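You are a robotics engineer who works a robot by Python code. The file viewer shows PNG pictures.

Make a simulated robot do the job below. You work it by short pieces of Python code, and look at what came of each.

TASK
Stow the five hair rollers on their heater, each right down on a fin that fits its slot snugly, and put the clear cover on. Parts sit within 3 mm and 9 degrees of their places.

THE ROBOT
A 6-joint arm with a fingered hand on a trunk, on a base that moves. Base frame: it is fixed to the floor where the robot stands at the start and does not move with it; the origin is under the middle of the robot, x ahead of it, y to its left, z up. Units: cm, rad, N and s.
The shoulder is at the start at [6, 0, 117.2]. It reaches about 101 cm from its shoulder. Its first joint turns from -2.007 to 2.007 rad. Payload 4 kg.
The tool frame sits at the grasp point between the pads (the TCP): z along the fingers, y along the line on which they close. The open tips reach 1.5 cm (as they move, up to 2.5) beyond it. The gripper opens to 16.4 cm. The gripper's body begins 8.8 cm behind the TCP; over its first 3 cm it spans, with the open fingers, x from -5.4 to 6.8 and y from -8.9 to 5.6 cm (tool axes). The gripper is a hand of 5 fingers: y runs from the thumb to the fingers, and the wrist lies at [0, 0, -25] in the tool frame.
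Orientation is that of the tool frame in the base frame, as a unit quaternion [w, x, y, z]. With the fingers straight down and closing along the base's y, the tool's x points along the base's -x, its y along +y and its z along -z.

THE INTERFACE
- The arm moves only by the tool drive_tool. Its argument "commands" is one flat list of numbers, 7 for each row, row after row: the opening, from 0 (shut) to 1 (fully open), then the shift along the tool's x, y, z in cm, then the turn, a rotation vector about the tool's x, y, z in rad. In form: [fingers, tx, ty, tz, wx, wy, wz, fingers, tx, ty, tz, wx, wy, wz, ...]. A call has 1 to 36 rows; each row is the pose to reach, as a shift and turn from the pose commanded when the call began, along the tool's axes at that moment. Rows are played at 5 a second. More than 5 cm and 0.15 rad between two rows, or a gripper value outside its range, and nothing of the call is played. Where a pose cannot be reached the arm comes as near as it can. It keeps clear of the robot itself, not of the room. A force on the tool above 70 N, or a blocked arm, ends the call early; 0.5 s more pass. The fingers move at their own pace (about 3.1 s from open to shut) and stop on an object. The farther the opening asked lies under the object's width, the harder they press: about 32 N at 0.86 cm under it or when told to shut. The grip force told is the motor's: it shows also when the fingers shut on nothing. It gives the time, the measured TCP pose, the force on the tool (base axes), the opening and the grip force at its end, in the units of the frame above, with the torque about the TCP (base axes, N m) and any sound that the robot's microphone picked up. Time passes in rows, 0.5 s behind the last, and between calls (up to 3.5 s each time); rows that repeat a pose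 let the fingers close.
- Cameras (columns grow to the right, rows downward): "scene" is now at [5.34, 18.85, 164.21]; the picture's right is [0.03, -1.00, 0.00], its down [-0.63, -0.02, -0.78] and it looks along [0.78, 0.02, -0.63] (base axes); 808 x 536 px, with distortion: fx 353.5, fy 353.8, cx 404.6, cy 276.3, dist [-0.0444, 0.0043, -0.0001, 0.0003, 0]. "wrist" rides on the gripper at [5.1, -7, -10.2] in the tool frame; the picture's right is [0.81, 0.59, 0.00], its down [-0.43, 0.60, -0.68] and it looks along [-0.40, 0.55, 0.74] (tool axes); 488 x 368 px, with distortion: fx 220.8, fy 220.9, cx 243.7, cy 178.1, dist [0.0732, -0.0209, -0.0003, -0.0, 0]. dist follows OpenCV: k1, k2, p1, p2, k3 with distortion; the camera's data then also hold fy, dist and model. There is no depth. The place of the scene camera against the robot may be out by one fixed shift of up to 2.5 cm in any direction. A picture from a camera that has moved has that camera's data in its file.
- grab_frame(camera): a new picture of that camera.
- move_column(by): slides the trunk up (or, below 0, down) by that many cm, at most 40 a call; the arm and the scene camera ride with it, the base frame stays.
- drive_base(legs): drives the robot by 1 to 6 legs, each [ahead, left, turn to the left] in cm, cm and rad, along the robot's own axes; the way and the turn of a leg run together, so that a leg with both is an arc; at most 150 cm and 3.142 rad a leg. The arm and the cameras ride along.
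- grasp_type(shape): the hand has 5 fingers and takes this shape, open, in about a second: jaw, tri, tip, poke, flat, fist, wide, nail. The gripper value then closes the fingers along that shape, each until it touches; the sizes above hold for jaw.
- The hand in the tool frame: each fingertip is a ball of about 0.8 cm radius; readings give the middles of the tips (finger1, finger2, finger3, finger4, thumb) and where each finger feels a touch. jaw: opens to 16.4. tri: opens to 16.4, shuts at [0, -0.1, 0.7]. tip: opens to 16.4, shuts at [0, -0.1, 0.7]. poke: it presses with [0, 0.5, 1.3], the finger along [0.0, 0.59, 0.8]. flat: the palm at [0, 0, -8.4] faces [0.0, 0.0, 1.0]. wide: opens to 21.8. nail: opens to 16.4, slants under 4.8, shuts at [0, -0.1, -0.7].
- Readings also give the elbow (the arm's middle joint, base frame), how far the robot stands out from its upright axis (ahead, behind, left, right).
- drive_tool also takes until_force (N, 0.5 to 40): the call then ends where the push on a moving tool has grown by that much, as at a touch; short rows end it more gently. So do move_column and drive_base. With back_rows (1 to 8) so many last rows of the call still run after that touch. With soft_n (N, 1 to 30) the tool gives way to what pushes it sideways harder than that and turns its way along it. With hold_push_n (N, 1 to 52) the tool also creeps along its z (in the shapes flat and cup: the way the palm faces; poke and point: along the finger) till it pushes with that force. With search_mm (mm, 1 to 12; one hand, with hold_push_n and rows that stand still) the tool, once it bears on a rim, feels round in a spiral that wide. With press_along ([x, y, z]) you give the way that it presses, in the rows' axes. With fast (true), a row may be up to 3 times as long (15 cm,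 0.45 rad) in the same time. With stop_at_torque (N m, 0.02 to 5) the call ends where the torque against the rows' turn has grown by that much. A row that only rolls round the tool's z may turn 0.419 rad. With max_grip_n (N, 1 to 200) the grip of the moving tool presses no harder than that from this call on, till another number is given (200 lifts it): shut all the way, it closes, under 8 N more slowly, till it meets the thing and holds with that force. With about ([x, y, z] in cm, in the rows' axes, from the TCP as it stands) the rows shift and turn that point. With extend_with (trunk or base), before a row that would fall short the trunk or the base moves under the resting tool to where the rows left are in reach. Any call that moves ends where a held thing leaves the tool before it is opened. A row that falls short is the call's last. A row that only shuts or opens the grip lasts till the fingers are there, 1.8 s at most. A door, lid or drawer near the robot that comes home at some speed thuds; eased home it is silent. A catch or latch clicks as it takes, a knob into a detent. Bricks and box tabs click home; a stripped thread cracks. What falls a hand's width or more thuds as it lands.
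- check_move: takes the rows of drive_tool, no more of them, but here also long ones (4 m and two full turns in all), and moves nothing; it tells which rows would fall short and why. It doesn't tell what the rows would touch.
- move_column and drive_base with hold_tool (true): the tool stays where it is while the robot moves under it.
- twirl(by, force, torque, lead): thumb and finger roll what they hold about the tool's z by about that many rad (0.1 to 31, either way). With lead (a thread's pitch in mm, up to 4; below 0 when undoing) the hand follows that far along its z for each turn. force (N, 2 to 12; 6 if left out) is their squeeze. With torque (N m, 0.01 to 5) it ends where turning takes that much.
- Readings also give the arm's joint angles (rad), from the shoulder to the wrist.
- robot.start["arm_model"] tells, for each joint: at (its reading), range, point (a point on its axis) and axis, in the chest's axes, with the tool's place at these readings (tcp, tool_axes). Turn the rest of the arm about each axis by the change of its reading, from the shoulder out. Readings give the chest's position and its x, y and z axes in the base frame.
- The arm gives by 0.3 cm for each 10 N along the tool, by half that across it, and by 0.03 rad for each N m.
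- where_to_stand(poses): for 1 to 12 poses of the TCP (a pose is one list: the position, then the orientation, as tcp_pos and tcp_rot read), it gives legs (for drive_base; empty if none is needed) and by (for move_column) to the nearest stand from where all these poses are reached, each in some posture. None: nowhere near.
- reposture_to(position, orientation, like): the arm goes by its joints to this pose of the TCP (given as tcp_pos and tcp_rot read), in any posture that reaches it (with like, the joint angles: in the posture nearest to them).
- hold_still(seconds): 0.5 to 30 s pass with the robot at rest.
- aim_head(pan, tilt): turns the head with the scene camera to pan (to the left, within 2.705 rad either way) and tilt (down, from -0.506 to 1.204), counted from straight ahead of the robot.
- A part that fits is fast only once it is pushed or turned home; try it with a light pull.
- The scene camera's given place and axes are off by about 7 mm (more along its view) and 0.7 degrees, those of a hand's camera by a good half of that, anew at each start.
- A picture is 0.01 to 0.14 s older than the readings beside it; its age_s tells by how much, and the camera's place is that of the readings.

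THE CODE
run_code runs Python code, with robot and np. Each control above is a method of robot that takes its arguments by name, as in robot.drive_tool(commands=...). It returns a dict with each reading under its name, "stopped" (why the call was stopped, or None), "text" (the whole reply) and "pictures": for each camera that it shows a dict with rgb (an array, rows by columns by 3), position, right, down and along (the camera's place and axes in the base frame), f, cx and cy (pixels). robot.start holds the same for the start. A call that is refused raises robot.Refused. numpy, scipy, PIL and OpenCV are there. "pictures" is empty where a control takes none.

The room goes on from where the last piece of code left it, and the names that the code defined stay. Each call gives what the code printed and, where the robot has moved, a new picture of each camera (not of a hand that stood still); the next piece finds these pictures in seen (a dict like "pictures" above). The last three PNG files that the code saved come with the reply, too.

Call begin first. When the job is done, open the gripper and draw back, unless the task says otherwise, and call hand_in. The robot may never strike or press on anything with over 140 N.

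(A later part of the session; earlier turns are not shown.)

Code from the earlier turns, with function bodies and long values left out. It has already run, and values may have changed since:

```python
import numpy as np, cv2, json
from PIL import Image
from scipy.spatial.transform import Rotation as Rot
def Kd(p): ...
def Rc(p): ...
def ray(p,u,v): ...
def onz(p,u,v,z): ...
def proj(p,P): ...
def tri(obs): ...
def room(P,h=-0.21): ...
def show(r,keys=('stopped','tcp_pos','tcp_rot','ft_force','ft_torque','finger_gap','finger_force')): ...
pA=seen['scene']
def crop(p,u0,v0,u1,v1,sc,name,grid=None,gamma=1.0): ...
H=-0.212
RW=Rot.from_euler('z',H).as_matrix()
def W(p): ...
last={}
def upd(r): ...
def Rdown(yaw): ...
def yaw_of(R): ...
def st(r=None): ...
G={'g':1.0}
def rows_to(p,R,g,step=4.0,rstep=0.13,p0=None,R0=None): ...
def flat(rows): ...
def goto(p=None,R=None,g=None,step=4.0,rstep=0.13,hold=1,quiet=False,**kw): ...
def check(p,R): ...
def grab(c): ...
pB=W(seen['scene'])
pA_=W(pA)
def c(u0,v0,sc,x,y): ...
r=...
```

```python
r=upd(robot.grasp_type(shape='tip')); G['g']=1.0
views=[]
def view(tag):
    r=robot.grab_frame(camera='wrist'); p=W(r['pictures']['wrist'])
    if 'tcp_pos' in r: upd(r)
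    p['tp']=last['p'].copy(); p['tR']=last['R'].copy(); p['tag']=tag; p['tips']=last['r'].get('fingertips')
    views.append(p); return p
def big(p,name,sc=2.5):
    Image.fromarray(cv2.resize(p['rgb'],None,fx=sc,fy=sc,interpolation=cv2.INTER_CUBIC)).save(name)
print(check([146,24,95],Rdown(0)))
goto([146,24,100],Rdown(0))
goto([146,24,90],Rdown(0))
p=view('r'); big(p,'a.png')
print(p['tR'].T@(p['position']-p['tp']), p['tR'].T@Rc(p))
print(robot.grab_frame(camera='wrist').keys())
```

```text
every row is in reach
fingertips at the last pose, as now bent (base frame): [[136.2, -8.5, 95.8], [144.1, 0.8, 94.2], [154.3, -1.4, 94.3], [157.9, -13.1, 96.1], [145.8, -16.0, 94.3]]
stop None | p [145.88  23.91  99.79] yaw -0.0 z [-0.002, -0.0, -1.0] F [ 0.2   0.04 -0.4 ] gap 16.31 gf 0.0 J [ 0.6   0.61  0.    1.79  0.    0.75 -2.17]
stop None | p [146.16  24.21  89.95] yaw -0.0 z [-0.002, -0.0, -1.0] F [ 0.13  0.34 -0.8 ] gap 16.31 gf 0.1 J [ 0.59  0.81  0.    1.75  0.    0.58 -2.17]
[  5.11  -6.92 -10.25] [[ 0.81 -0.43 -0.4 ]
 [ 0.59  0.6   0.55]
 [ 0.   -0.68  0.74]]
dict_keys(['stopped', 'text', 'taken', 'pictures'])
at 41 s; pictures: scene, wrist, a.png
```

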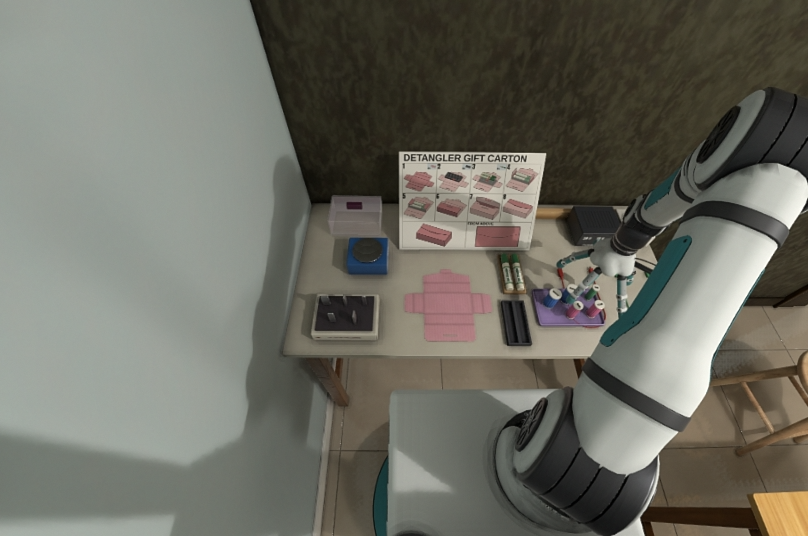

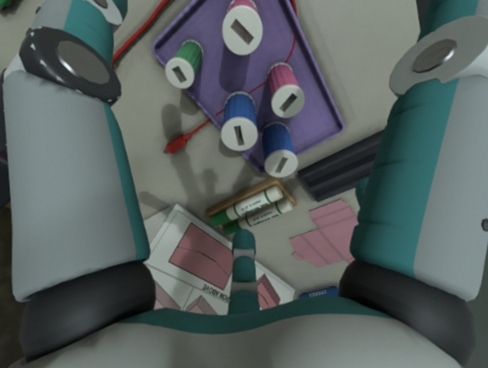

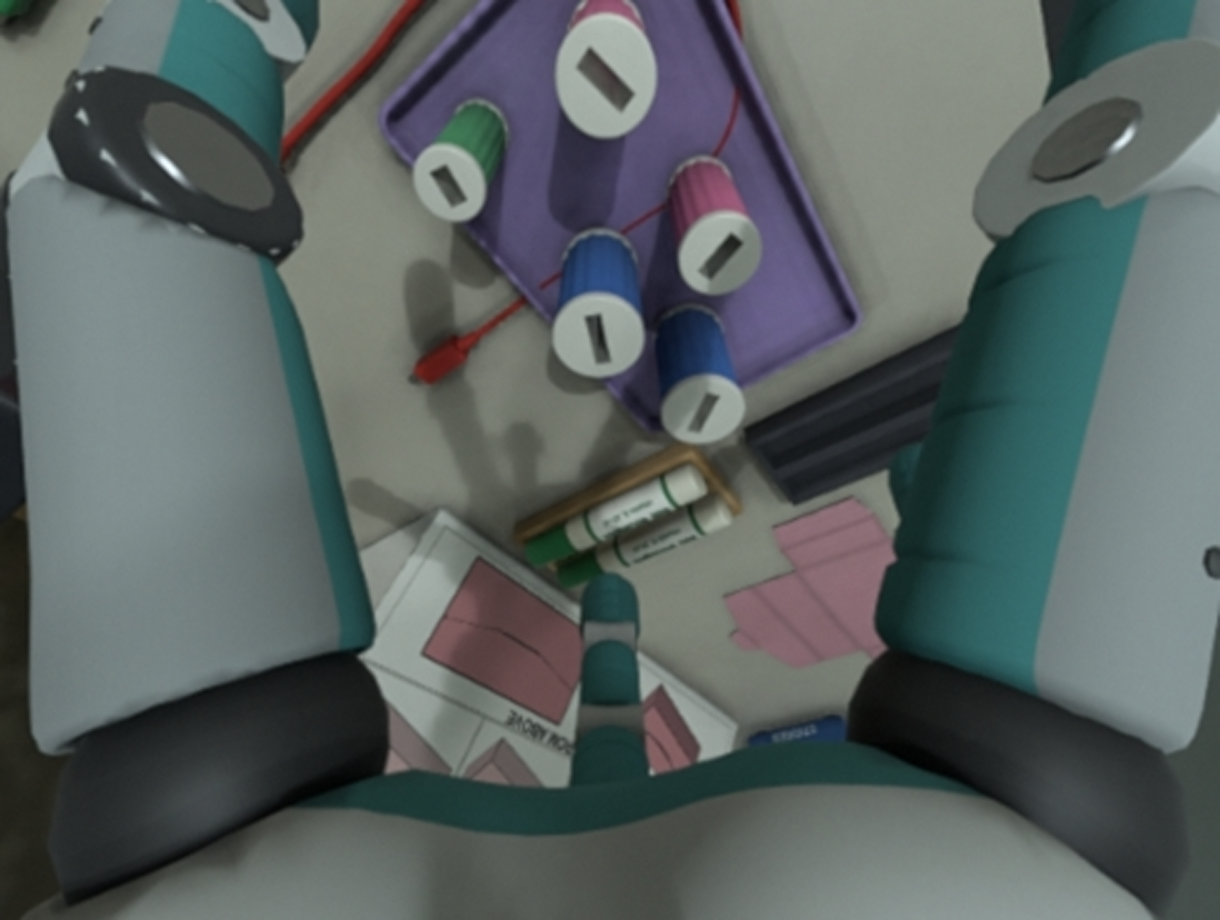

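```python
cmd={'p':last['p'].copy(),'R':last['R'].copy()}
def sync(): cmd['p']=last['p'].copy(); cmd['R']=last['R'].copy()
def goto(p=None,R=None,g=None,step=4.0,rstep=0.13,hold=2,quiet=False,**kw):
    p=cmd['p'].copy() if p is None else np.array(p,float); R=cmd['R'].copy() if R is None else R
    if g is not None: G['g']=g
    while True:
        rows=rows_to(p,R,G['g'],step,rstep,cmd['p'],cmd['R'])
        more=len(rows)>36-hold
        rows=rows[:30] if more else rows+[rows[-1]]*hold
        r=upd(robot.drive_tool(commands=flat(rows),**kw))
        if r['stopped']: sync(); break
        e=np.array(rows[-1]); cmd['p']=cmd['p']+cmd['R']@e[1:4]; cmd['R']=cmd['R']@Rot.from_rotvec(e[4:7]).as_matrix()
        if not more: break
    if not quiet: st()
    return r
def view(tag):
    r=robot.grab_frame(camera='wrist'); p=W(r['pictures']['wrist'])
    p['tp']=last['p'].copy(); p['tR']=last['R'].copy(); p['tag']=tag; p['tips']=last['r'].get('fingertips')
    p['cp']=cmd['p'].copy(); p['cR']=cmd['R'].copy()
    views.append(p); return p
views[0]['cp']=cmd['p'].copy(); views[0]['cR']=cmd['R'].copy()
for yaw,off,z in [(45,2,89),(0,3,88),(-45,2,89),(-90,2,89),(-135,2,89),(-180,2,89),(-180,5,93),(-90,6,94),(0,6,94)]:
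    d=np.array([np.cos(np.radians(-126+yaw)),np.sin(np.radians(-126+yaw))])
    goto([146.5+off*d[0],24+off*d[1],z],Rdown(yaw)); view('r')
    print('   err',last['p']-cmd['p'],np.degrees(Rot.from_matrix(last['R']@cmd['R'].T).as_rotvec()))
def sheet(vs,name,box=(100,0,388,260),sc=1.5,cols=3):
    t=[crop(v,*box,sc,None) for v in vs]
    while len(t)%cols: t.append(np.zeros_like(t[0]))
    Image.fromarray(np.vstack([np.hstack(t[i:i+cols]) for i in range(0,len(t),cols)])).save(name)
sheet(views[1:],'a.png')
```

```text
stop None | p [146.71  21.8   89.17] yaw 45.1 z [0.002, 0.001, -1.0] F [-0.8  -0.07  0.5 ] gap 16.31 gf 0.0 J [ 0.63  0.86  0.    1.68  0.01  0.6  -2.99]
   err [-0.1  -0.23  0.17] [ 0.05 -0.1   0.14]
stop None | p [144.56  21.38  88.23] yaw -0.0 z [0.008, 0.005, -1.0] F [-0.03  0.61 -0.6 ] gap 16.31 gf 0.0 J [ 0.66  0.85  0.    1.73  0.02  0.56 -2.25]
   err [-0.18 -0.2   0.23] [ 0.28 -0.43 -0.03]
stop None | p [144.28  23.45  89.25] yaw -44.8 z [0.004, -0.001, -1.0] F [ 0.58 -0.8  -0.3 ] gap 16.31 gf 0.1 J [ 0.63  0.81  0.    1.79  0.01  0.54 -1.42]
   err [-0.25 -0.23  0.25] [-0.06 -0.22  0.17]
stop None | p [144.76  24.88  89.21] yaw -90.0 z [0.003, -0.003, -1.0] F [-0.72  0.97 -0.1 ] gap 16.31 gf 0.0 J [ 0.6   0.8   0.    1.8   0.    0.53 -0.6 ]
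   err [-0.13 -0.3   0.21] [-0.14 -0.18 -0.03]
stop None | p [146.01  25.62  89.17] yaw -134.8 z [0.003, 0.004, -1.0] F [ 0.21  0.45 -0.1 ] gap 16.31 gf 0.1 J [0.58 0.81 0.   1.78 0.01 0.55 0.2 ]
   err [-0.18 -0.36  0.17] [ 0.21 -0.15  0.25]
stop None | p [147.58  25.36  89.17] yaw -179.8 z [0.002, 0.004, -1.0] F [-0.17 -0.14 -0.4 ] gap 16.31 gf 0.1 J [0.56 0.83 0.   1.73 0.01 0.58 0.99]
   err [-0.1  -0.26  0.17] [ 0.24 -0.09  0.21]
stop None | p [149.38  27.92  93.24] yaw -179.8 z [0.004, 0.004, -1.0] F [-0.45  0.21 -0.6 ] gap 16.31 gf 0.0 J [0.51 0.76 0.   1.74 0.01 0.64 1.05]
   err [-0.06 -0.13  0.24] [ 0.25 -0.2   0.21]
stop None | p [141.61  27.27  94.34] yaw -89.9 z [-0.0, 0.003, -1.0] F [-0.04  0.2   0.1 ] gap 16.31 gf 0.1 J [ 0.6   0.62  0.    1.97  0.01  0.55 -0.61]
   err [-0.03 -0.26  0.34] [0.16 0.02 0.13]
stop None | p [142.81  18.95  94.22] yaw 0.3 z [0.002, 0.002, -1.0] F [ 0.51  0.01 -0.3 ] gap 16.31 gf 0.1 J [ 0.71  0.73  0.    1.75  0.    0.66 -2.29]
   err [-0.16 -0.19  0.22] [ 0.13 -0.1   0.33]
at 61 s; pictures: scene, wrist, a.png
```

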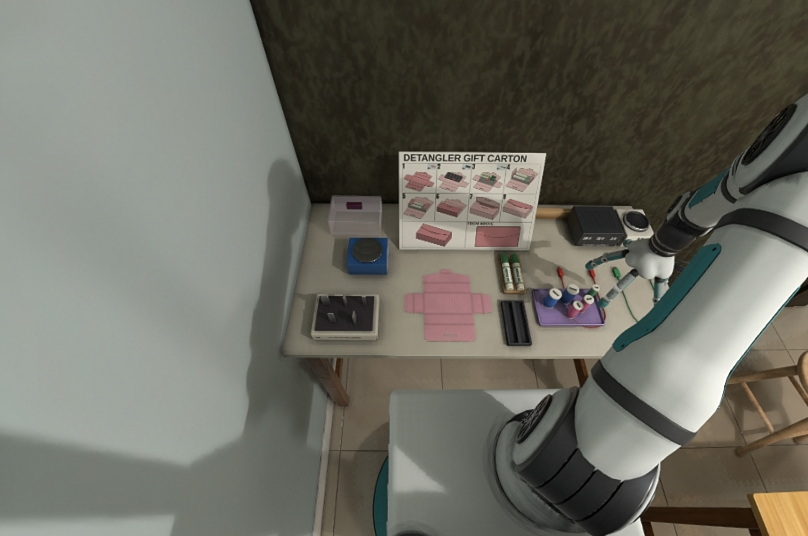

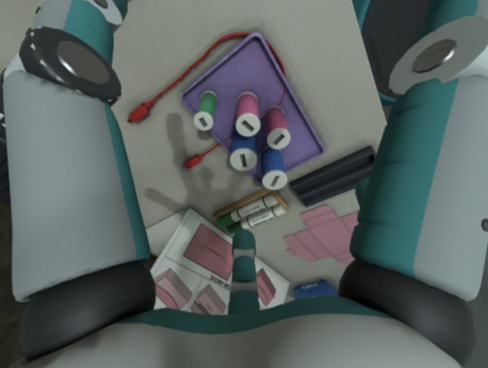

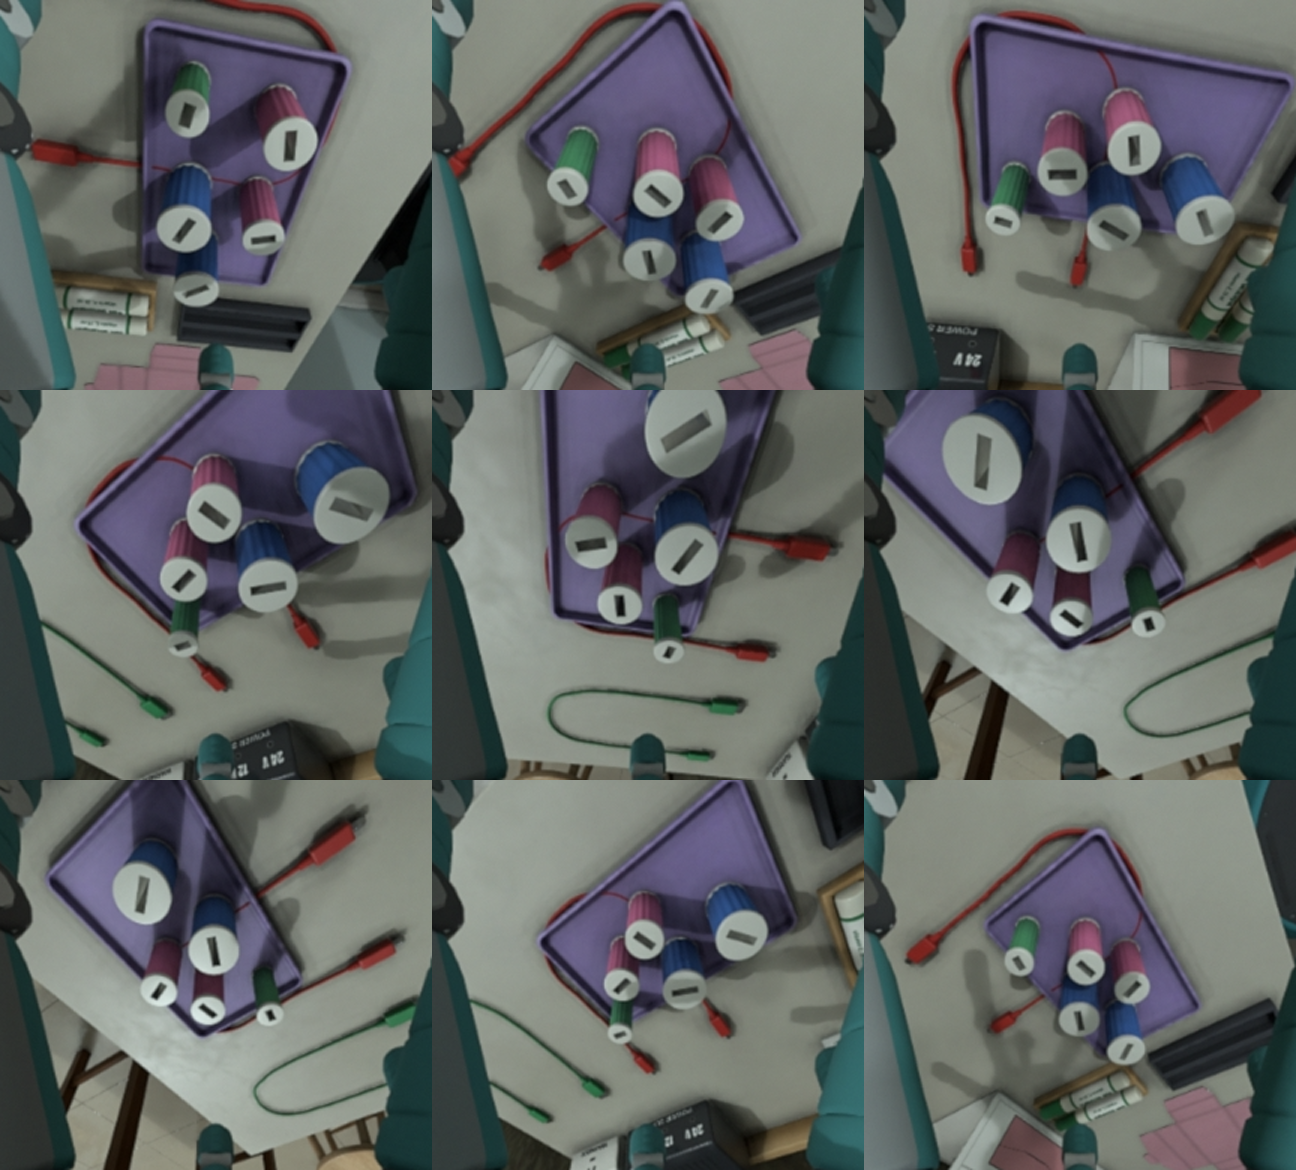

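```python
off=np.mean([v['tp']-v['cp'] for v in views[1:]],0); print(off)
for v in views: v['cp']=v['cp']+off
cmd['p']=cmd['p']+off
cp_t=np.mean([v['tR'].T@(v['position']-v['tp']) for v in views],0)
cR_t=Rot.from_matrix(np.array([v['tR'].T@Rc(v) for v in views])).mean().as_matrix()
print(cp_t,cR_t, np.std([v['tR'].T@(v['position']-v['tp']) for v in views],0))
print(np.array([v['tR'].T@(v['position']-v['tp']) for v in views]))
from scipy.ndimage import map_coordinates
def rect(p,cx,cy,z,half=2.6,ppc=40):
    n=int(2*half*ppc); t=(np.arange(n)-(n-1)/2)/ppc
    A,L=np.meshgrid(cx-t,cy-t,indexing='ij')  # up = +a, left=+l
    uv=proj(p,np.c_[A.ravel(),L.ravel(),np.full(A.size,z)]).reshape(n,n,2).astype(np.float32)
    return cv2.remap(p['rgb'],uv[...,0],uv[...,1],cv2.INTER_CUBIC)
rol={'B1':[147.53,30.94],'B2':[148.95,25.61],'G':[149.58,18.67],'P1':[143.76,25.49],'P2':[144.04,19.4]}
Image.fromarray(np.vstack([np.hstack([rect(v,*xy,83.9,3,23) for v in views]) for xy in rol.values()])).save('a.png')
```

```text
[-0.13 -0.24  0.22]
[  5.16  -7.01 -10.14] [[ 0.81 -0.43 -0.4 ]
 [ 0.59  0.6   0.55]
 [ 0.   -0.68  0.74]] [0.1  0.1  0.09]
[[  5.11  -6.92 -10.25]
 [  5.07  -7.15 -10.21]
 [  5.1   -7.04 -10.14]
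 [  5.1   -6.94 -10.09]
 [  5.19  -6.84 -10.01]
 [  5.33  -7.18 -10.28]
 [  5.25  -7.06 -10.16]
 [  5.25  -6.98 -10.08]
 [  5.26  -7.02 -10.  ]
 [  4.99  -6.94 -10.21]]
at 61 s; pictures: a.png
```

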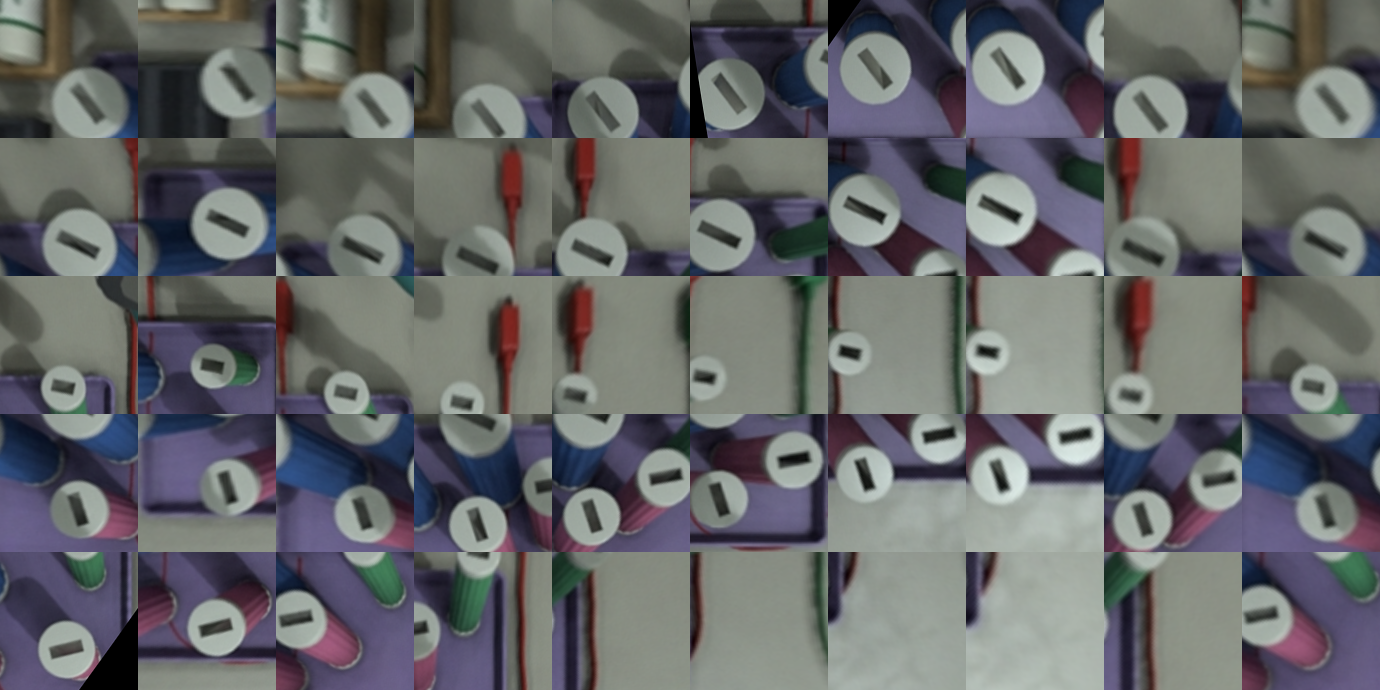

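```python
def cs(i,x,y): # sheet coords -> view i (1..9)
    j=i-1; return (views[i],100+(x-432*(j%3))/1.5-.5,(y-390*(j//3))/1.5-.5)
cl={'G':[(1,188,115),(2,567,187),(3,1003,216),(4,183,644),(5,668,651),(6,1149,623)],
'P2':[(1,291,145),(2,659,196),(3,1062,174),(4,183,580),(5,620,605),(6,1071,619)],
'P1':[(1,263,239),(2,720,220),(3,1134,150),(4,214,515),(5,591,544),(6,1010,594)],
'B2':[(1,183,229),(2,649,260),(3,1114,229),(4,268,588),(5,686,556),(6,1079,541)],
'B1':[(1,196,291),(2,709,297),(3,1204,223),(4,351,508),(5,685,431),(6,983,462)]}
rol={}
for k,l in cl.items():
    X,e=tri([cs(*a) for a in l]); rol[k]=X; print(k,X,np.array(e).tolist())
Image.fromarray(np.vstack([np.hstack([rect(v,*xy,2,34) for v in views]) for xy in rol.values()])).save('a.png')
```

```text
G [148.67  19.18  81.49] [[0.5, -0.4], [0.2, -1.3], [0.1, 2.8], [-1.4, 0.1], [0.7, -0.5], [-1.5, -0.7]]
P2 [144.49  22.    81.35] [[-23.9, 21.0], [-1.1, -9.7], [-5.5, -6.0], [-7.4, -1.1], [-3.3, 2.5], [-0.1, 2.5]]
P1 [142.86  26.19  81.62] [[0.6, 0.0], [-0.6, 0.3], [-0.4, 0.6], [-1.2, -0.4], [0.9, 0.1], [-1.1, -0.7]]
B2 [148.24  26.34  81.53] [[0.8, 0.3], [-0.3, -0.2], [-0.6, 0.6], [-0.7, -0.4], [1.1, 0.2], [-0.8, -0.7]]
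B1 [146.75  31.94  81.61] [[0.3, -0.4], [-0.3, 0.0], [0.1, 0.0], [-0.6, 0.4], [0.9, 0.6], [-1.8, -0.6]]
at 61 s; pictures: a.png
```

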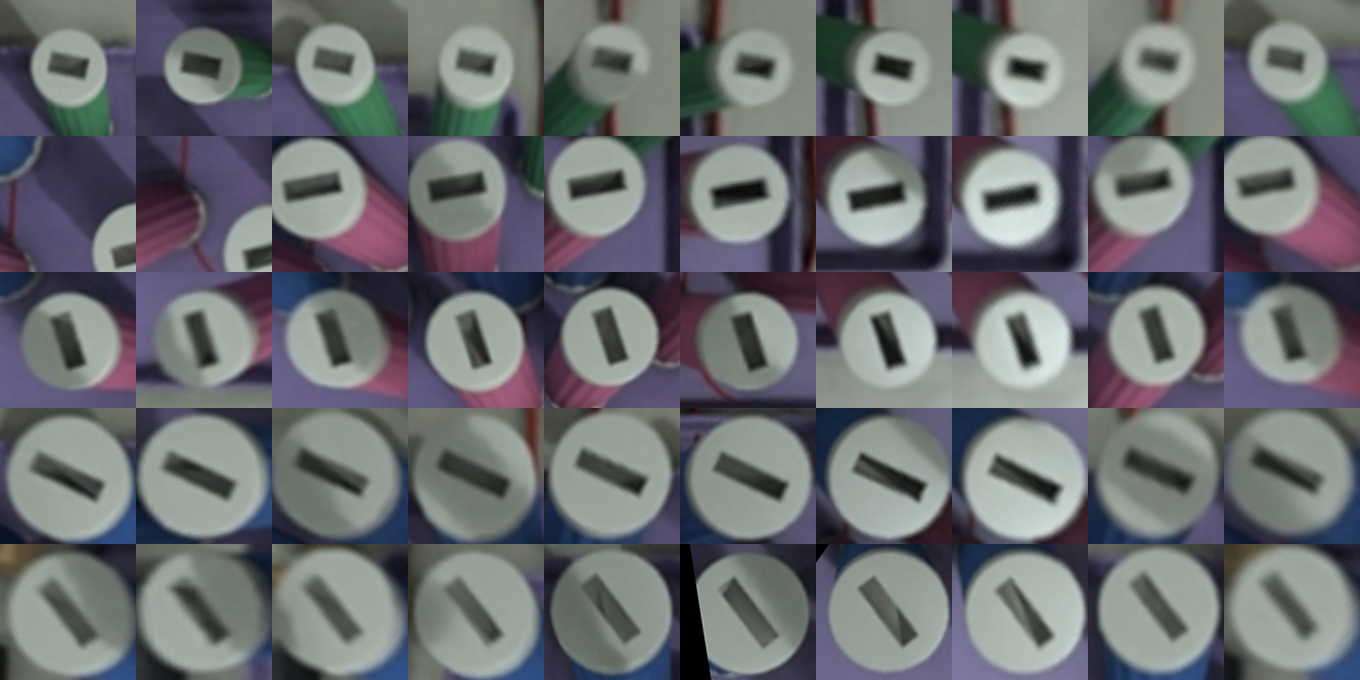

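```python
from scipy.optimize import least_squares
X,e=tri([cs(*a) for a in cl['P2'][1:]]); rol['P2']=X; print(X,np.array(e).tolist())
KW,DW=Kd(views[0])
def pj(C,Rm,P,K=None,d=None):
    K=KW if K is None else K; d=DW if d is None else d
    c=(np.atleast_2d(P)-C)@Rm; x=c[:,0]/c[:,2]; y=c[:,1]/c[:,2]; r2=x*x+y*y
    k=1+d[0]*r2+d[1]*r2*r2+d[4]*r2**3
    xd=x*k+2*d[2]*x*y+d[3]*(r2+2*x*x); yd=y*k+d[2]*(r2+2*y*y)+2*d[3]*x*y
    return np.c_[K[0,0]*xd+K[0,2],K[1,1]*yd+K[1,2]]
def gray(v):
    if 'gray' not in v: v['gray']=v['rgb'].astype(float).mean(2)
    return v['gray']
def find_edge(img,uv,n,rng,pol=1):
    t=np.arange(-rng-.5,rng+.51,0.1)
    S=uv[:,None,:]+t[None,:,None]*n[:,None,:]
    I=map_coordinates(img,[S[...,1],S[...,0]],order=3,mode='nearest')
    g=(I[:,10:]-I[:,:-10]); g=np.abs(g) if pol==0 else g*pol; tt=t[5:-5]
    j=g.argmax(1); ok=(j>0)&(j<len(tt)-1)
    return uv+tt[j][:,None]*n, g.max(1), ok
def slot_pts(q,m=6):
    x,y,z,a,L,Wd=q; u=np.array([np.cos(a),np.sin(a),0]); w=np.array([-np.sin(a),np.cos(a),0]); c=np.array([x,y,z])
    P=[];T=[];N=[]
    for s_ in (1,-1):
        for t in np.linspace(-.36,.36,m): P.append(c+s_*w*Wd/2+t*L*u);T.append(u);N.append(s_*w)
        for t in (-.15,0,.15): P.append(c+s_*u*L/2+t*Wd*w);T.append(w);N.append(s_*u)
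    return np.array(P),np.array(T),np.array(N)
def normals(C,Rm,P,T,N):
    uv=pj(C,Rm,P); t=pj(C,Rm,P+.01*T)-uv; n=np.c_[-t[:,1],t[:,0]]; n/=np.linalg.norm(n,axis=1)[:,None]
    n*=np.sign(((pj(C,Rm,P+.01*N)-uv)*n).sum(1))[:,None]; return uv,n
def campose(v,he,src,dv=None):
    if src=='cam': R=Rot.from_matrix(Rc(v)).as_matrix()@cR_t.T; p=v['position']-R@cp_t
    elif src=='tcp': R=v['tR']; p=v['tp']
    else: R=v['cR']; p=v['cp']
    if dv is not None: p=p+dv[:3]; R=Rot.from_rotvec(dv[3:]).as_matrix()@R
    return p+R@(cp_t+he[:3]), R@Rot.from_rotvec(he[3:]).as_matrix()@cR_t
ang0={'G':80,'P2':100,'P1':17,'B2':66,'B1':35}; L0={'G':1.15,'P2':1.65,'P1':1.65,'B2':2.25,'B1':2.25}
Q={k:np.array([*rol[k],np.radians(ang0[k]),L0[k],0.6]) for k in rol}
names=list(Q)
# per view/roller 2D shift search, then edge measurement
def measure(v,q,C,Rm,rng=1.5,search=4):
    P,T,N=slot_pts(q); uv,n=normals(C,Rm,P,T,N); img=gray(v)
    if uv.min()<3: return None
    best=(-1e9,None)
    for dx in np.arange(-search,search+.1,.5):
        for dy in np.arange(-search,search+.1,.5):
            a=uv+[dx,dy]+n*.8; b=uv+[dx,dy]-n*.8
            sc=np.sqrt(np.clip(map_coordinates(img,[a[:,1],a[:,0]],order=1)-map_coordinates(img,[b[:,1],b[:,0]],order=1),0,None)).sum()
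            if sc>best[0]: best=(sc,np.array([dx,dy]))
    e,g,ok=find_edge(img,uv+best[1],n,rng); return e,n,ok&(g>5)
obs=[]
for i,v in enumerate(views):
    C,Rm=campose(v,np.zeros(6),'cam')
    for k in names:
        if k=='P2' and i<2: continue
        m=measure(v,Q[k],C,Rm)
        if m is not None: obs.append((i,k,*m))
def fit(src,free=False):
    def res(x):
        he=x[:6]; qs={k:x[6+6*j:12+6*j] for j,k in enumerate(names)}; out=[]
        dv=x[36:].reshape(-1,6) if free else None
        cams=[campose(v,he,src,None if dv is None else dv[i]) for i,v in enumerate(views)]
        Ps={k:slot_pts(qs[k])[0] for k in names}
        for i,k,e,n,ok in obs: out.append(((pj(*cams[i],Ps[k])-e)*n).sum(1)[ok])
        out.append(he/[.4,.4,.4,.007,.007,.007]*.5)
        if free: out.append((dv/[.06,.06,.06,.002,.002,.002]).ravel()*.5)
        return np.concatenate(out)
    x0=np.r_[np.zeros(6),np.concatenate([Q[k] for k in names]),np.zeros(6*len(views) if free else 0)]
    o=least_squares(res,x0,loss='soft_l1',f_scale=.5,x_scale='jac'); return o
for src in ('cam','tcp','cmd'):
    o=fit(src); print(src,np.std(o.fun),o.x[:3],np.degrees(o.x[3:6]))
    for j,k in enumerate(names): q=o.x[6+6*j:12+6*j]; print('  ',k,q[:3],np.degrees(q[3]).round(1),q[4:])
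```

```text
[144.8   22.56  81.72] [[-0.4, -0.6], [0.4, 0.6], [-0.6, 0.4], [0.3, 0.3], [-1.0, -0.5]]
cam 0.4617895250180471 [-0.4   0.31 -0.15] [ 0.14  0.4  -0.19]
   G [148.67  19.38  82.41] 78.0 [1.07 0.55]
   P2 [144.91  22.58  82.48] 100.7 [1.54 0.54]
   P1 [143.02  26.12  82.45] 18.3 [1.56 0.56]
   B2 [148.16  26.25  82.42] 65.4 [2.05 0.56]
   B1 [146.73  31.63  82.43] 37.4 [2.07 0.57]
tcp 0.6995523007123997 [-0.58  0.57  9.85] [-0.29  0.25  0.14]
   G [148.45  19.52  73.31] 77.6 [1.01 0.53]
   P2 [144.9   22.59  73.32] 100.4 [1.47 0.53]
   P1 [143.11  25.99  73.32] 17.9 [1.49 0.53]
   B2 [148.02  26.09  73.32] 65.0 [1.97 0.53]
   B1 [146.7   31.24  73.33] 37.0 [1.99 0.55]
cmd 0.6871807738753778 [-0.73  0.34 -0.01] [-0.97  0.9   0.26]
   G [148.37  19.4   83.13] 77.0 [1.02 0.53]
   P2 [144.83  22.55  83.15] 100.0 [1.48 0.52]
   P1 [143.06  26.    83.11] 17.4 [1.5  0.53]
   B2 [148.    26.06  83.15] 64.7 [1.98 0.53]
   B1 [146.71  31.25  83.16] 36.7 [2.   0.55]
at 61 s; pictures: none, as the robot has not moved
```

```python
def look_pose(target,dist,yaw,tilt_r=0,tilt_s=0,px=(244,130)):
    # tool down at yaw, tilted about camera's right axis (tilt_r) and about the horizontal view direction (tilt_s); target seen at px
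    R=Rdown(yaw); rgt=R@cR_t[:,0]; fw=np.cross([0,0,1],rgt)
    R=Rot.from_rotvec(np.radians(tilt_r)*rgt+np.radians(tilt_s)*fw).as_matrix()@R
    d=np.array([(px[0]-243.7)/220.8,(px[1]-178.1)/220.8,1]); d/=np.linalg.norm(d)
    C=np.array(target)-dist*(R@cR_t@d); return C-R@cp_t,R
def lowest(p,R):
    T=np.array([[11.3,-3.7,-1],[5.3,7.3,.7],[-5.3,7.3,.7],[-11.3,-3.7,-1],[0,-9,.7]])
    return (p+T@R.T)[:,2].min()-.9
tg=[146,25,82.2]
plan=[(22,0,-20,0),(24,0,18,0),(24,-20,0,20),(24,-20,0,-20),(23,-70,-20,0),(25,-70,15,0),(32,-40,0,0),(19,-40,0,0)]
for d,y,tr,ts in plan:
    p,R=look_pose(tg,d,y,tr,ts); print(p,R[:,2],lowest(p,R),check(p,R)[:60])
```

```text
[142.96  20.67  89.68] [ 0.2   0.28 -0.94] 85.63035653335201 every row is in reach
fingertips at the last pose, as now be
[146.07  24.95  93.31] [-0.18 -0.25 -0.95] 88.95221726111468 every row is in reach
fingertips at the last pose, as now be
[141.18  26.01  92.16] [ 0.19 -0.28 -0.94] 87.66399408301922 would fall short: row 2 (row 2: the arm can't take that pose
[145.23  20.02  92.1 ] [-0.19  0.28 -0.94] 88.26656644060225 every row is in reach
fingertips at the last pose, as now be
[140.15  26.59  90.32] [ 0.33 -0.09 -0.94] 86.26827660412991 every row is in reach
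fingertips at the last pose, as now be
[145.17  25.15  94.25] [-0.25  0.07 -0.97] 90.34397616471757 every row is in reach
fingertips at the last pose, as now be
[138.77  23.1   99.67] [ 0.  0. -1.] 98.06645401391684 every row is in reach
fingertips at the last pose, as now be
[145.15  24.7   88.45] [ 0.  0. -1.] 86.84954506547719 every row is in reach
fingertips at the last pose, as now be
at 61 s; pictures: scene, wrist
```

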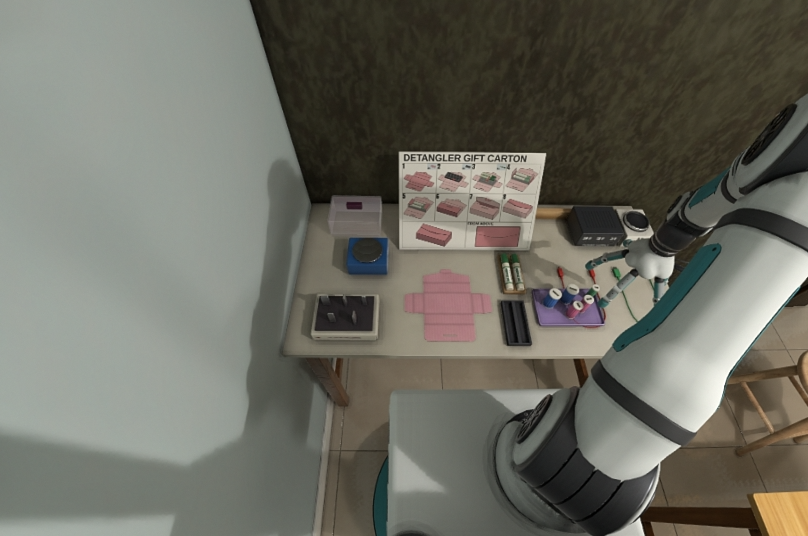

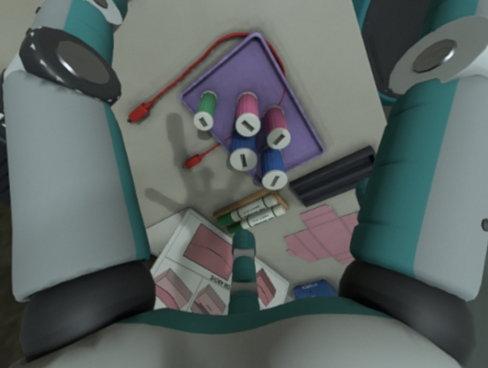

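```python
plan=[(22,0,-14,0),(24,0,18,0),(24,-20,0,-20),(25,-70,15,0),(24,-70,0,-15),(23,-50,-10,0),(33,-40,0,0),(19,-40,0,0)]
n0=len(views)
for d,y,tr,ts in plan:
    p,R=look_pose(tg,d,y,tr,ts)
    t=check(p,R)
    if not t.startswith('every'): print('skip',t[:200]); continue
    goto(p,R,hold=3); view('r')
sheet(views[n0:],'a.png')
for i in range(n0,len(views)):
    v=views[i]; C,Rm=campose(v,np.zeros(6),'cam')
    for k in names:
        m=measure(v,Q[k],C,Rm,search=5)
        if m is not None: obs.append((i,k,*m))
for src,fr in (('cam',False),('cam',True),('cmd',True)):
    o=fit(src,fr); print(src,np.std(o.fun),o.x[:3],np.degrees(o.x[3:6]))
    for j,k in enumerate(names): q=o.x[6+6*j:12+6*j]; print('  ',k,q[:3],np.degrees(q[3]).round(1),q[4:])
    if fr: print(np.std(o.x[36:].reshape(-1,6),0)*[1,1,1,57,57,57])
```

```text
stop None | p [143.5   21.37  90.34] yaw 1.2 z [0.145, 0.194, -0.97] F [-0.22  0.57  0.5 ] gap 16.31 gf 0.1 J [ 0.78  0.82  0.    1.75  0.41  0.65 -2.69]
stop None | p [146.13  25.19  93.28] yaw 1.6 z [-0.171, -0.251, -0.953] F [0.25 0.26 0.4 ] gap 16.31 gf 0.1 J [ 0.44  0.77  0.    1.76 -0.47  0.72 -1.65]
stop None | p [145.43  20.11  92.  ] yaw -21.4 z [-0.19, 0.285, -0.939] F [-0.05 -0.73  0.5 ] gap 16.31 gf 0.0 J [ 0.71  1.    0.    1.34  0.1   1.14 -1.99]
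stop None | p [145.27  25.26  94.28] yaw -69.0 z [-0.247, 0.07, -0.967] F [0.76 0.27 0.6 ] gap 16.31 gf 0.2 J [ 0.56  0.83  0.    1.59 -0.08  0.98 -0.85]
stop None | p [141.88  23.41  92.41] yaw -70.9 z [0.076, 0.252, -0.965] F [0.09 0.53 0.2 ] gap 16.31 gf 0.1 J [ 0.77  0.77  0.    1.77  0.35  0.75 -1.4 ]
stop None | p [141.33  24.7   91.35] yaw -49.7 z [0.175, 0.013, -0.984] F [1.   0.11 0.  ] gap 16.31 gf 0.0 J [ 0.7   0.67  0.    2.02  0.37  0.35 -1.74]
stop None | p [138.29  23.14 100.57] yaw -39.8 z [0.005, 0.003, -1.0] F [-0.3   0.45 -0.4 ] gap 16.31 gf 0.0 J [ 0.71  0.48  0.    1.99  0.01  0.68 -1.59]
stop None | p [144.86  25.04  88.5 ] yaw -39.7 z [0.008, 0.006, -1.0] F [-0.67 -1.17  0.7 ] gap 16.31 gf 0.1 J [ 0.6   0.82  0.    1.8   0.01  0.53 -1.49]
cam 0.512443992136317 [-0.41  0.32 -0.32] [0.03 0.53 0.08]
   G [148.64  19.36  82.61] 77.9 [1.06 0.55]
   P2 [144.92  22.57  82.67] 100.5 [1.55 0.54]
   P1 [143.05  26.13  82.64] 18.0 [1.55 0.55]
   B2 [148.17  26.23  82.63] 64.9 [2.05 0.55]
   B1 [146.79  31.62  82.63] 37.1 [2.07 0.57]
cam 0.1530438734110693 [-0.3   0.25 -0.16] [-0.03  0.09 -0.21]
   G [148.67  19.36  82.51] 78.1 [1.07 0.56]
   P2 [144.93  22.55  82.52] 100.9 [1.55 0.55]
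   P1 [143.03  26.1   82.51] 18.5 [1.56 0.56]
   B2 [148.17  26.24  82.51] 65.2 [2.06 0.55]
   B1 [146.75  31.63  82.51] 37.4 [2.09 0.57]
[0.05 0.03 0.05 0.02 0.02 0.06]
cmd 0.19394168461976397 [-0.41  0.32 -0.07] [-0.09  0.03 -0.46]
   G [148.49  19.3   82.68] 78.2 [1.05 0.55]
   P2 [144.8   22.45  82.69] 101.0 [1.53 0.54]
   P1 [142.92  25.95  82.67] 18.6 [1.54 0.55]
   B2 [147.99  26.1   82.66] 65.3 [2.04 0.55]
   B1 [146.59  31.41  82.66] 37.5 [2.06 0.56]
[0.1  0.1  0.05 0.06 0.03 0.08]
at 74 s; pictures: scene, wrist, a.png
```

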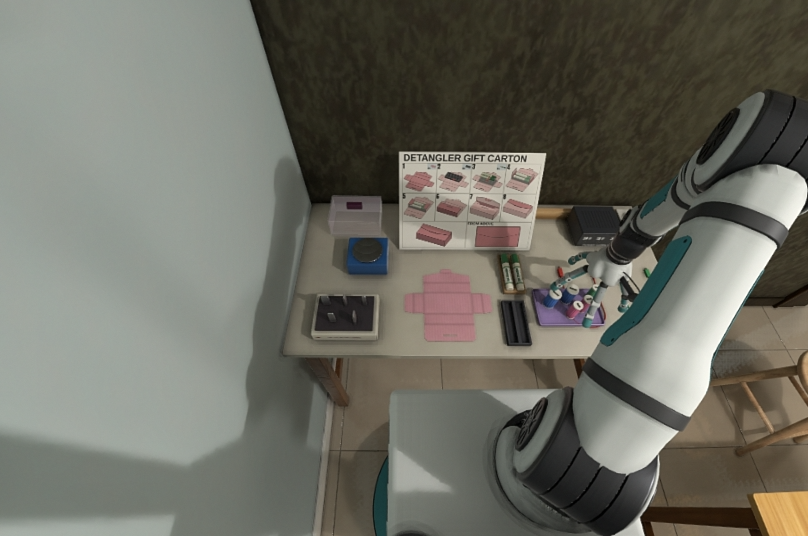

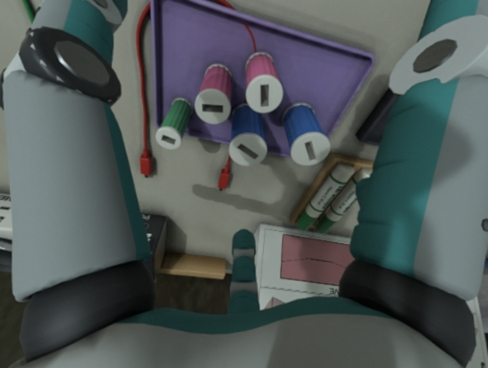

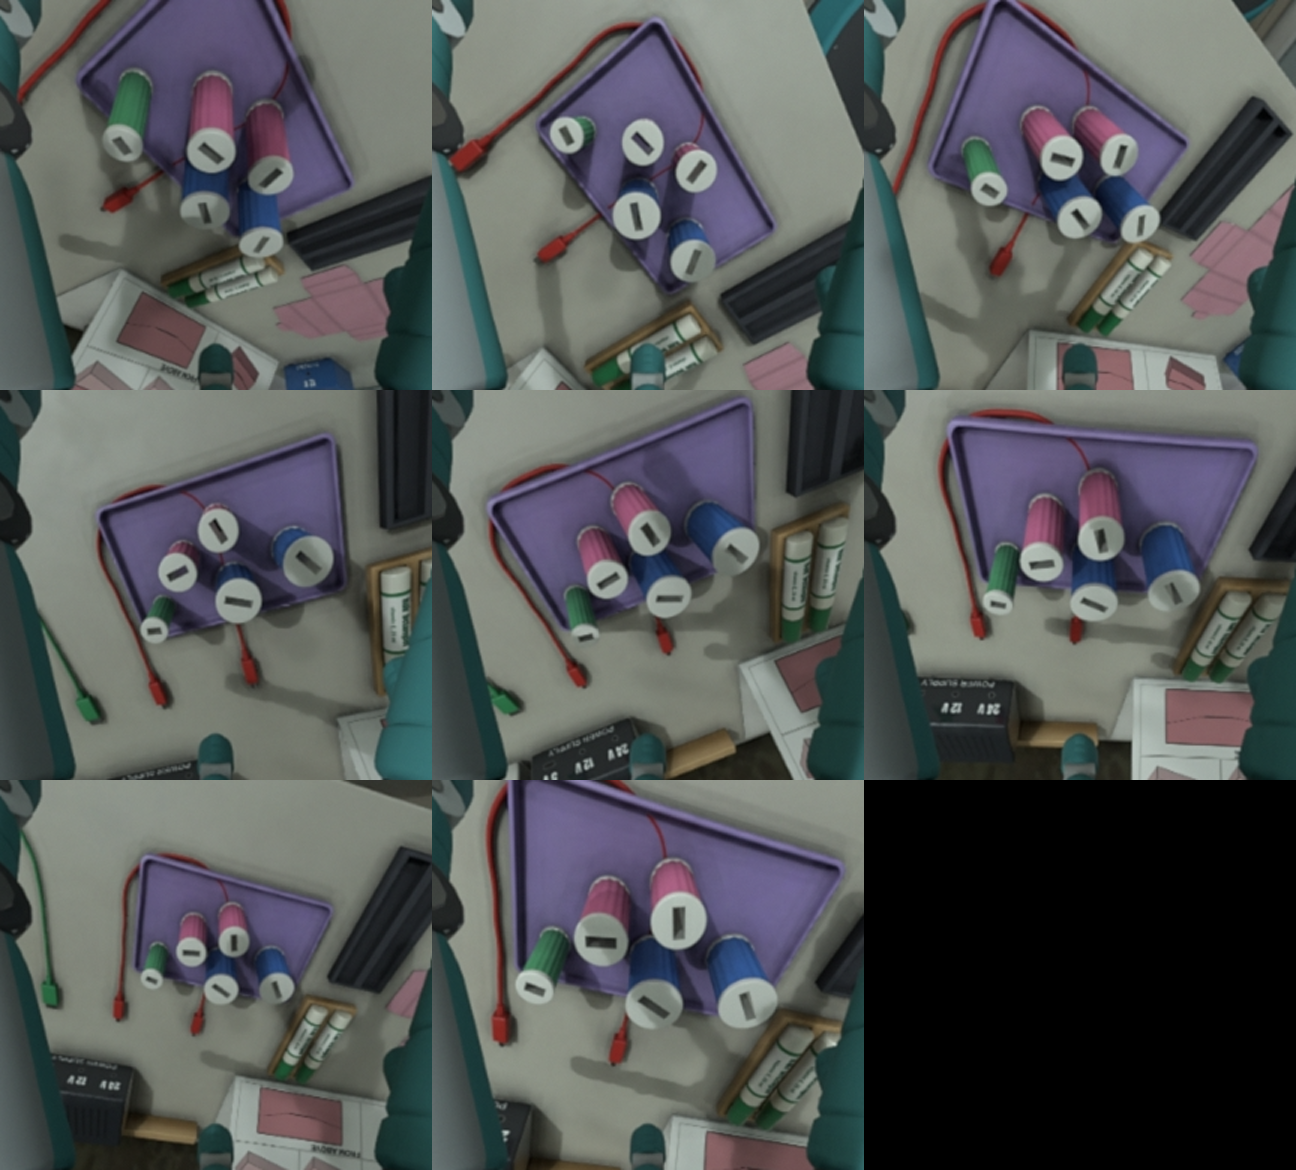

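```python
o=fit('cam',True); HE=o.x[:6].copy()
for j,k in enumerate(names): Q[k]=o.x[6+6*j:12+6*j].copy()
DV={i:d for i,d in enumerate(o.x[36:].reshape(-1,6))}
goto([143,25,100],Rdown(-20))
goto([142,86,100],Rdown(0))
p,R=look_pose([142,90,84],22,0); print(p)
goto(p,R,hold=3); h0=len(views); v=view('h'); big(v,'a.png')
```

```text
stop None | p [143.02  24.91  99.77] yaw -20.1 z [0.002, -0.002, -1.0] F [0.4 0.5 0.2] gap 16.31 gf 0.1 J [ 0.62  0.55  0.    1.9  -0.    0.7  -1.84]
stop None | p [141.98  86.07 100.07] yaw 0.1 z [0.004, -0.002, -1.0] F [-0.45  0.21  0.3 ] gap 16.31 gf 0.1 J [-0.66  0.55  0.    1.89 -0.    0.7  -0.91]
[140.65  88.    92.84]
stop None | p [140.64  88.02  92.59] yaw 0.1 z [0.004, -0.002, -1.0] F [ 0.4  -0.43  1.1 ] gap 16.31 gf 0.1 J [-0.71  0.7   0.    1.86 -0.01  0.57 -0.86]
at 80 s; pictures: scene, wrist, a.png
```

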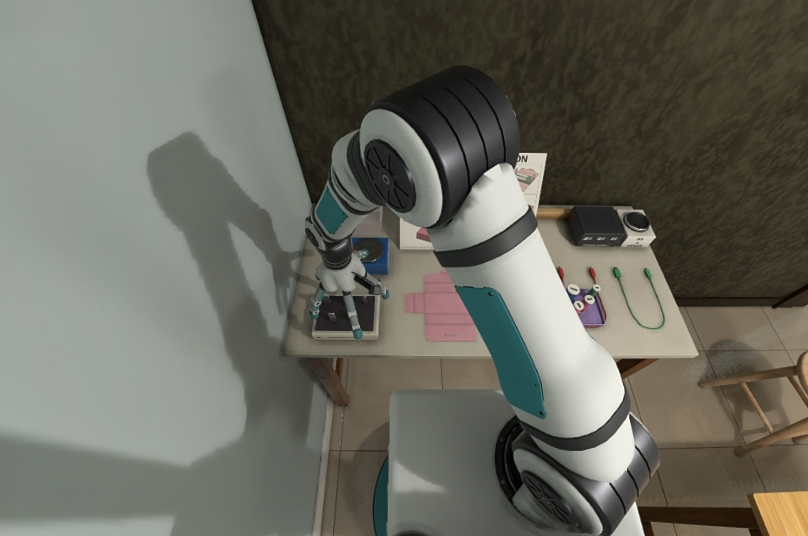

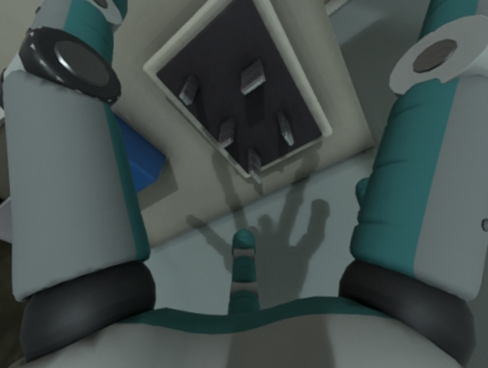

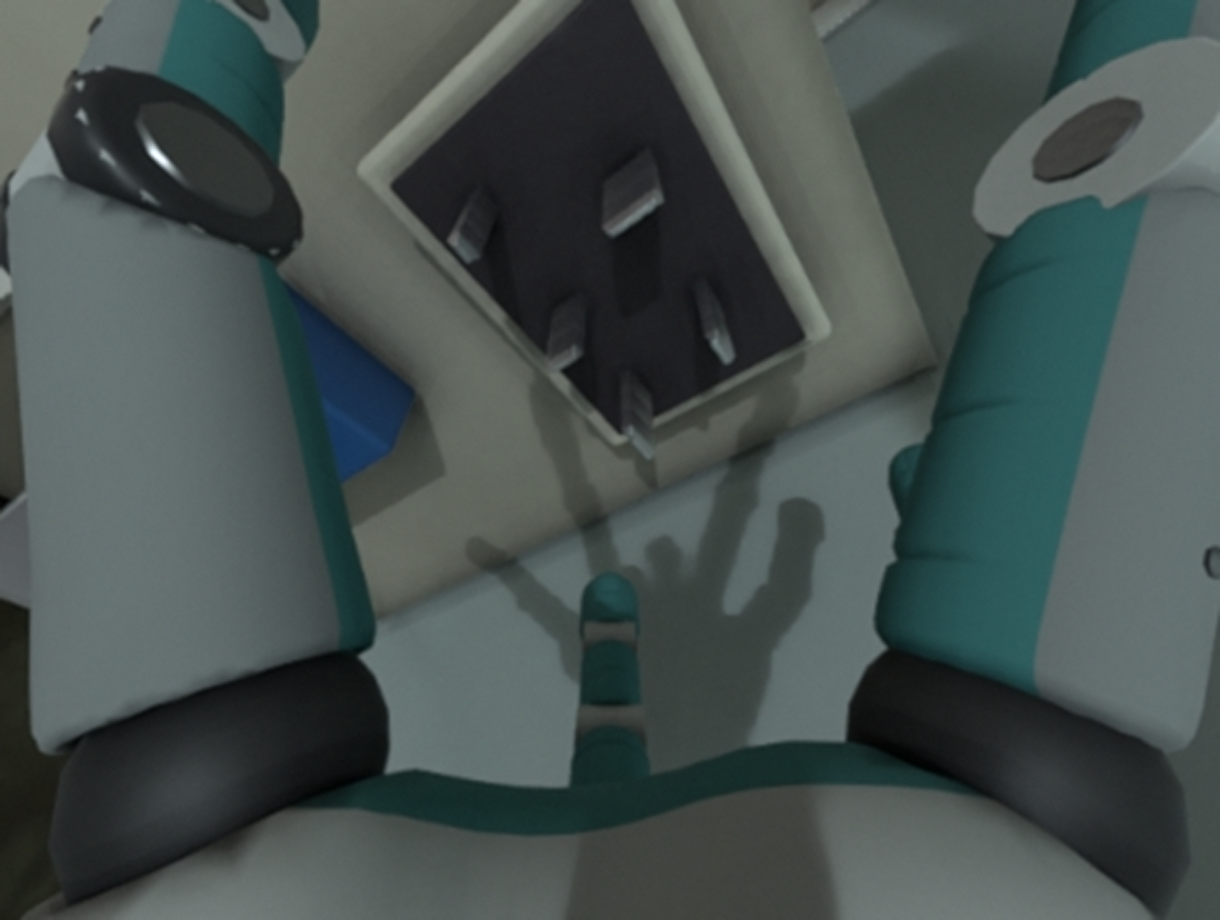

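```python
tg=[142,90,84.5]
plan=[(18,0,0,0),(18,40,0,0),(18,85,0,0),(19,40,12,0),(18,-40,0,0),(18,-80,0,0),(18,-120,0,0),(18,-160,0,0),(20,-80,12,0)]
for d,y,tr,ts in plan:
    p,R=look_pose(tg,d,y,tr,ts,px=(244,125))
    if lowest(p,R)<87.5 or p[1]>93: print('skip',p); continue
    t=check(p,R)
    if not t.startswith('every'): print('skip',t[:200]); continue
    goto(p,R,hold=3); view('h')
def sheet(vs,name,box=(100,0,388,260),sc=1.5,cols=3,gamma=1):
    t=[crop(v,*box,sc,None,gamma=gamma) for v in vs]
    while len(t)%cols: t.append(np.zeros_like(t[0]))
    Image.fromarray(np.vstack([np.hstack(t[i:i+cols]) for i in range(0,len(t),cols)])).save(name)
sheet(views[h0+1:],'a.png',box=(130,10,358,230),sc=2,gamma=0.6)
```

```text
stop None | p [141.9   89.95  90.  ] yaw 0.1 z [0.004, -0.002, -1.0] F [-0.23  1.08  0.6 ] gap 16.31 gf 0.0 J [-0.72  0.81  0.    1.76 -0.01  0.57 -0.85]
stop None | p [141.84  89.9   90.03] yaw 39.9 z [0.01, -0.006, -1.0] F [-0.29 -0.06  0.7 ] gap 16.31 gf 0.0 J [-0.72  0.8   0.    1.76 -0.01  0.58 -1.53]
stop None | p [141.89  89.91  90.05] yaw 85.0 z [0.003, 0.003, -1.0] F [0.58 0.64 0.5 ] gap 16.31 gf 0.0 J [-0.72  0.8   0.    1.76  0.01  0.58 -2.34]
skip [142.02  90.81  90.92]
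stop None | p [142.    89.93  90.33] yaw -40.0 z [0.003, -0.005, -1.0] F [ 0.14 -0.17 -0.9 ] gap 16.31 gf 0.0 J [-0.72  0.8   0.    1.76 -0.01  0.58 -0.14]
stop None | p [141.95  89.96  90.03] yaw -79.8 z [0.008, 0.004, -1.0] F [-0.56 -0.73 -0.1 ] gap 16.31 gf 0.0 J [-0.72  0.8   0.    1.77 -0.    0.57  0.55]
stop None | p [141.93  89.94  90.06] yaw -120.0 z [0.004, 0.001, -1.0] F [-0.01  0.51  1.  ] gap 16.31 gf 0.1 J [-0.72  0.8   0.    1.76 -0.    0.57  1.25]
stop None | p [141.84  90.13  90.1 ] yaw -159.7 z [0.002, -0.001, -1.0] F [ 0.52 -0.5   0.3 ] gap 16.31 gf 0.1 J [-0.72  0.8   0.    1.76 -0.    0.58  1.94]
stop None | p [142.17  89.74  91.82] yaw -79.4 z [-0.186, 0.091, -0.978] F [-0.3   0.45 -1.  ] gap 16.31 gf 0.0 J [-0.63  0.82  0.    1.68  0.27  0.76  0.25]
at 98 s; pictures: scene, wrist, a.png
```

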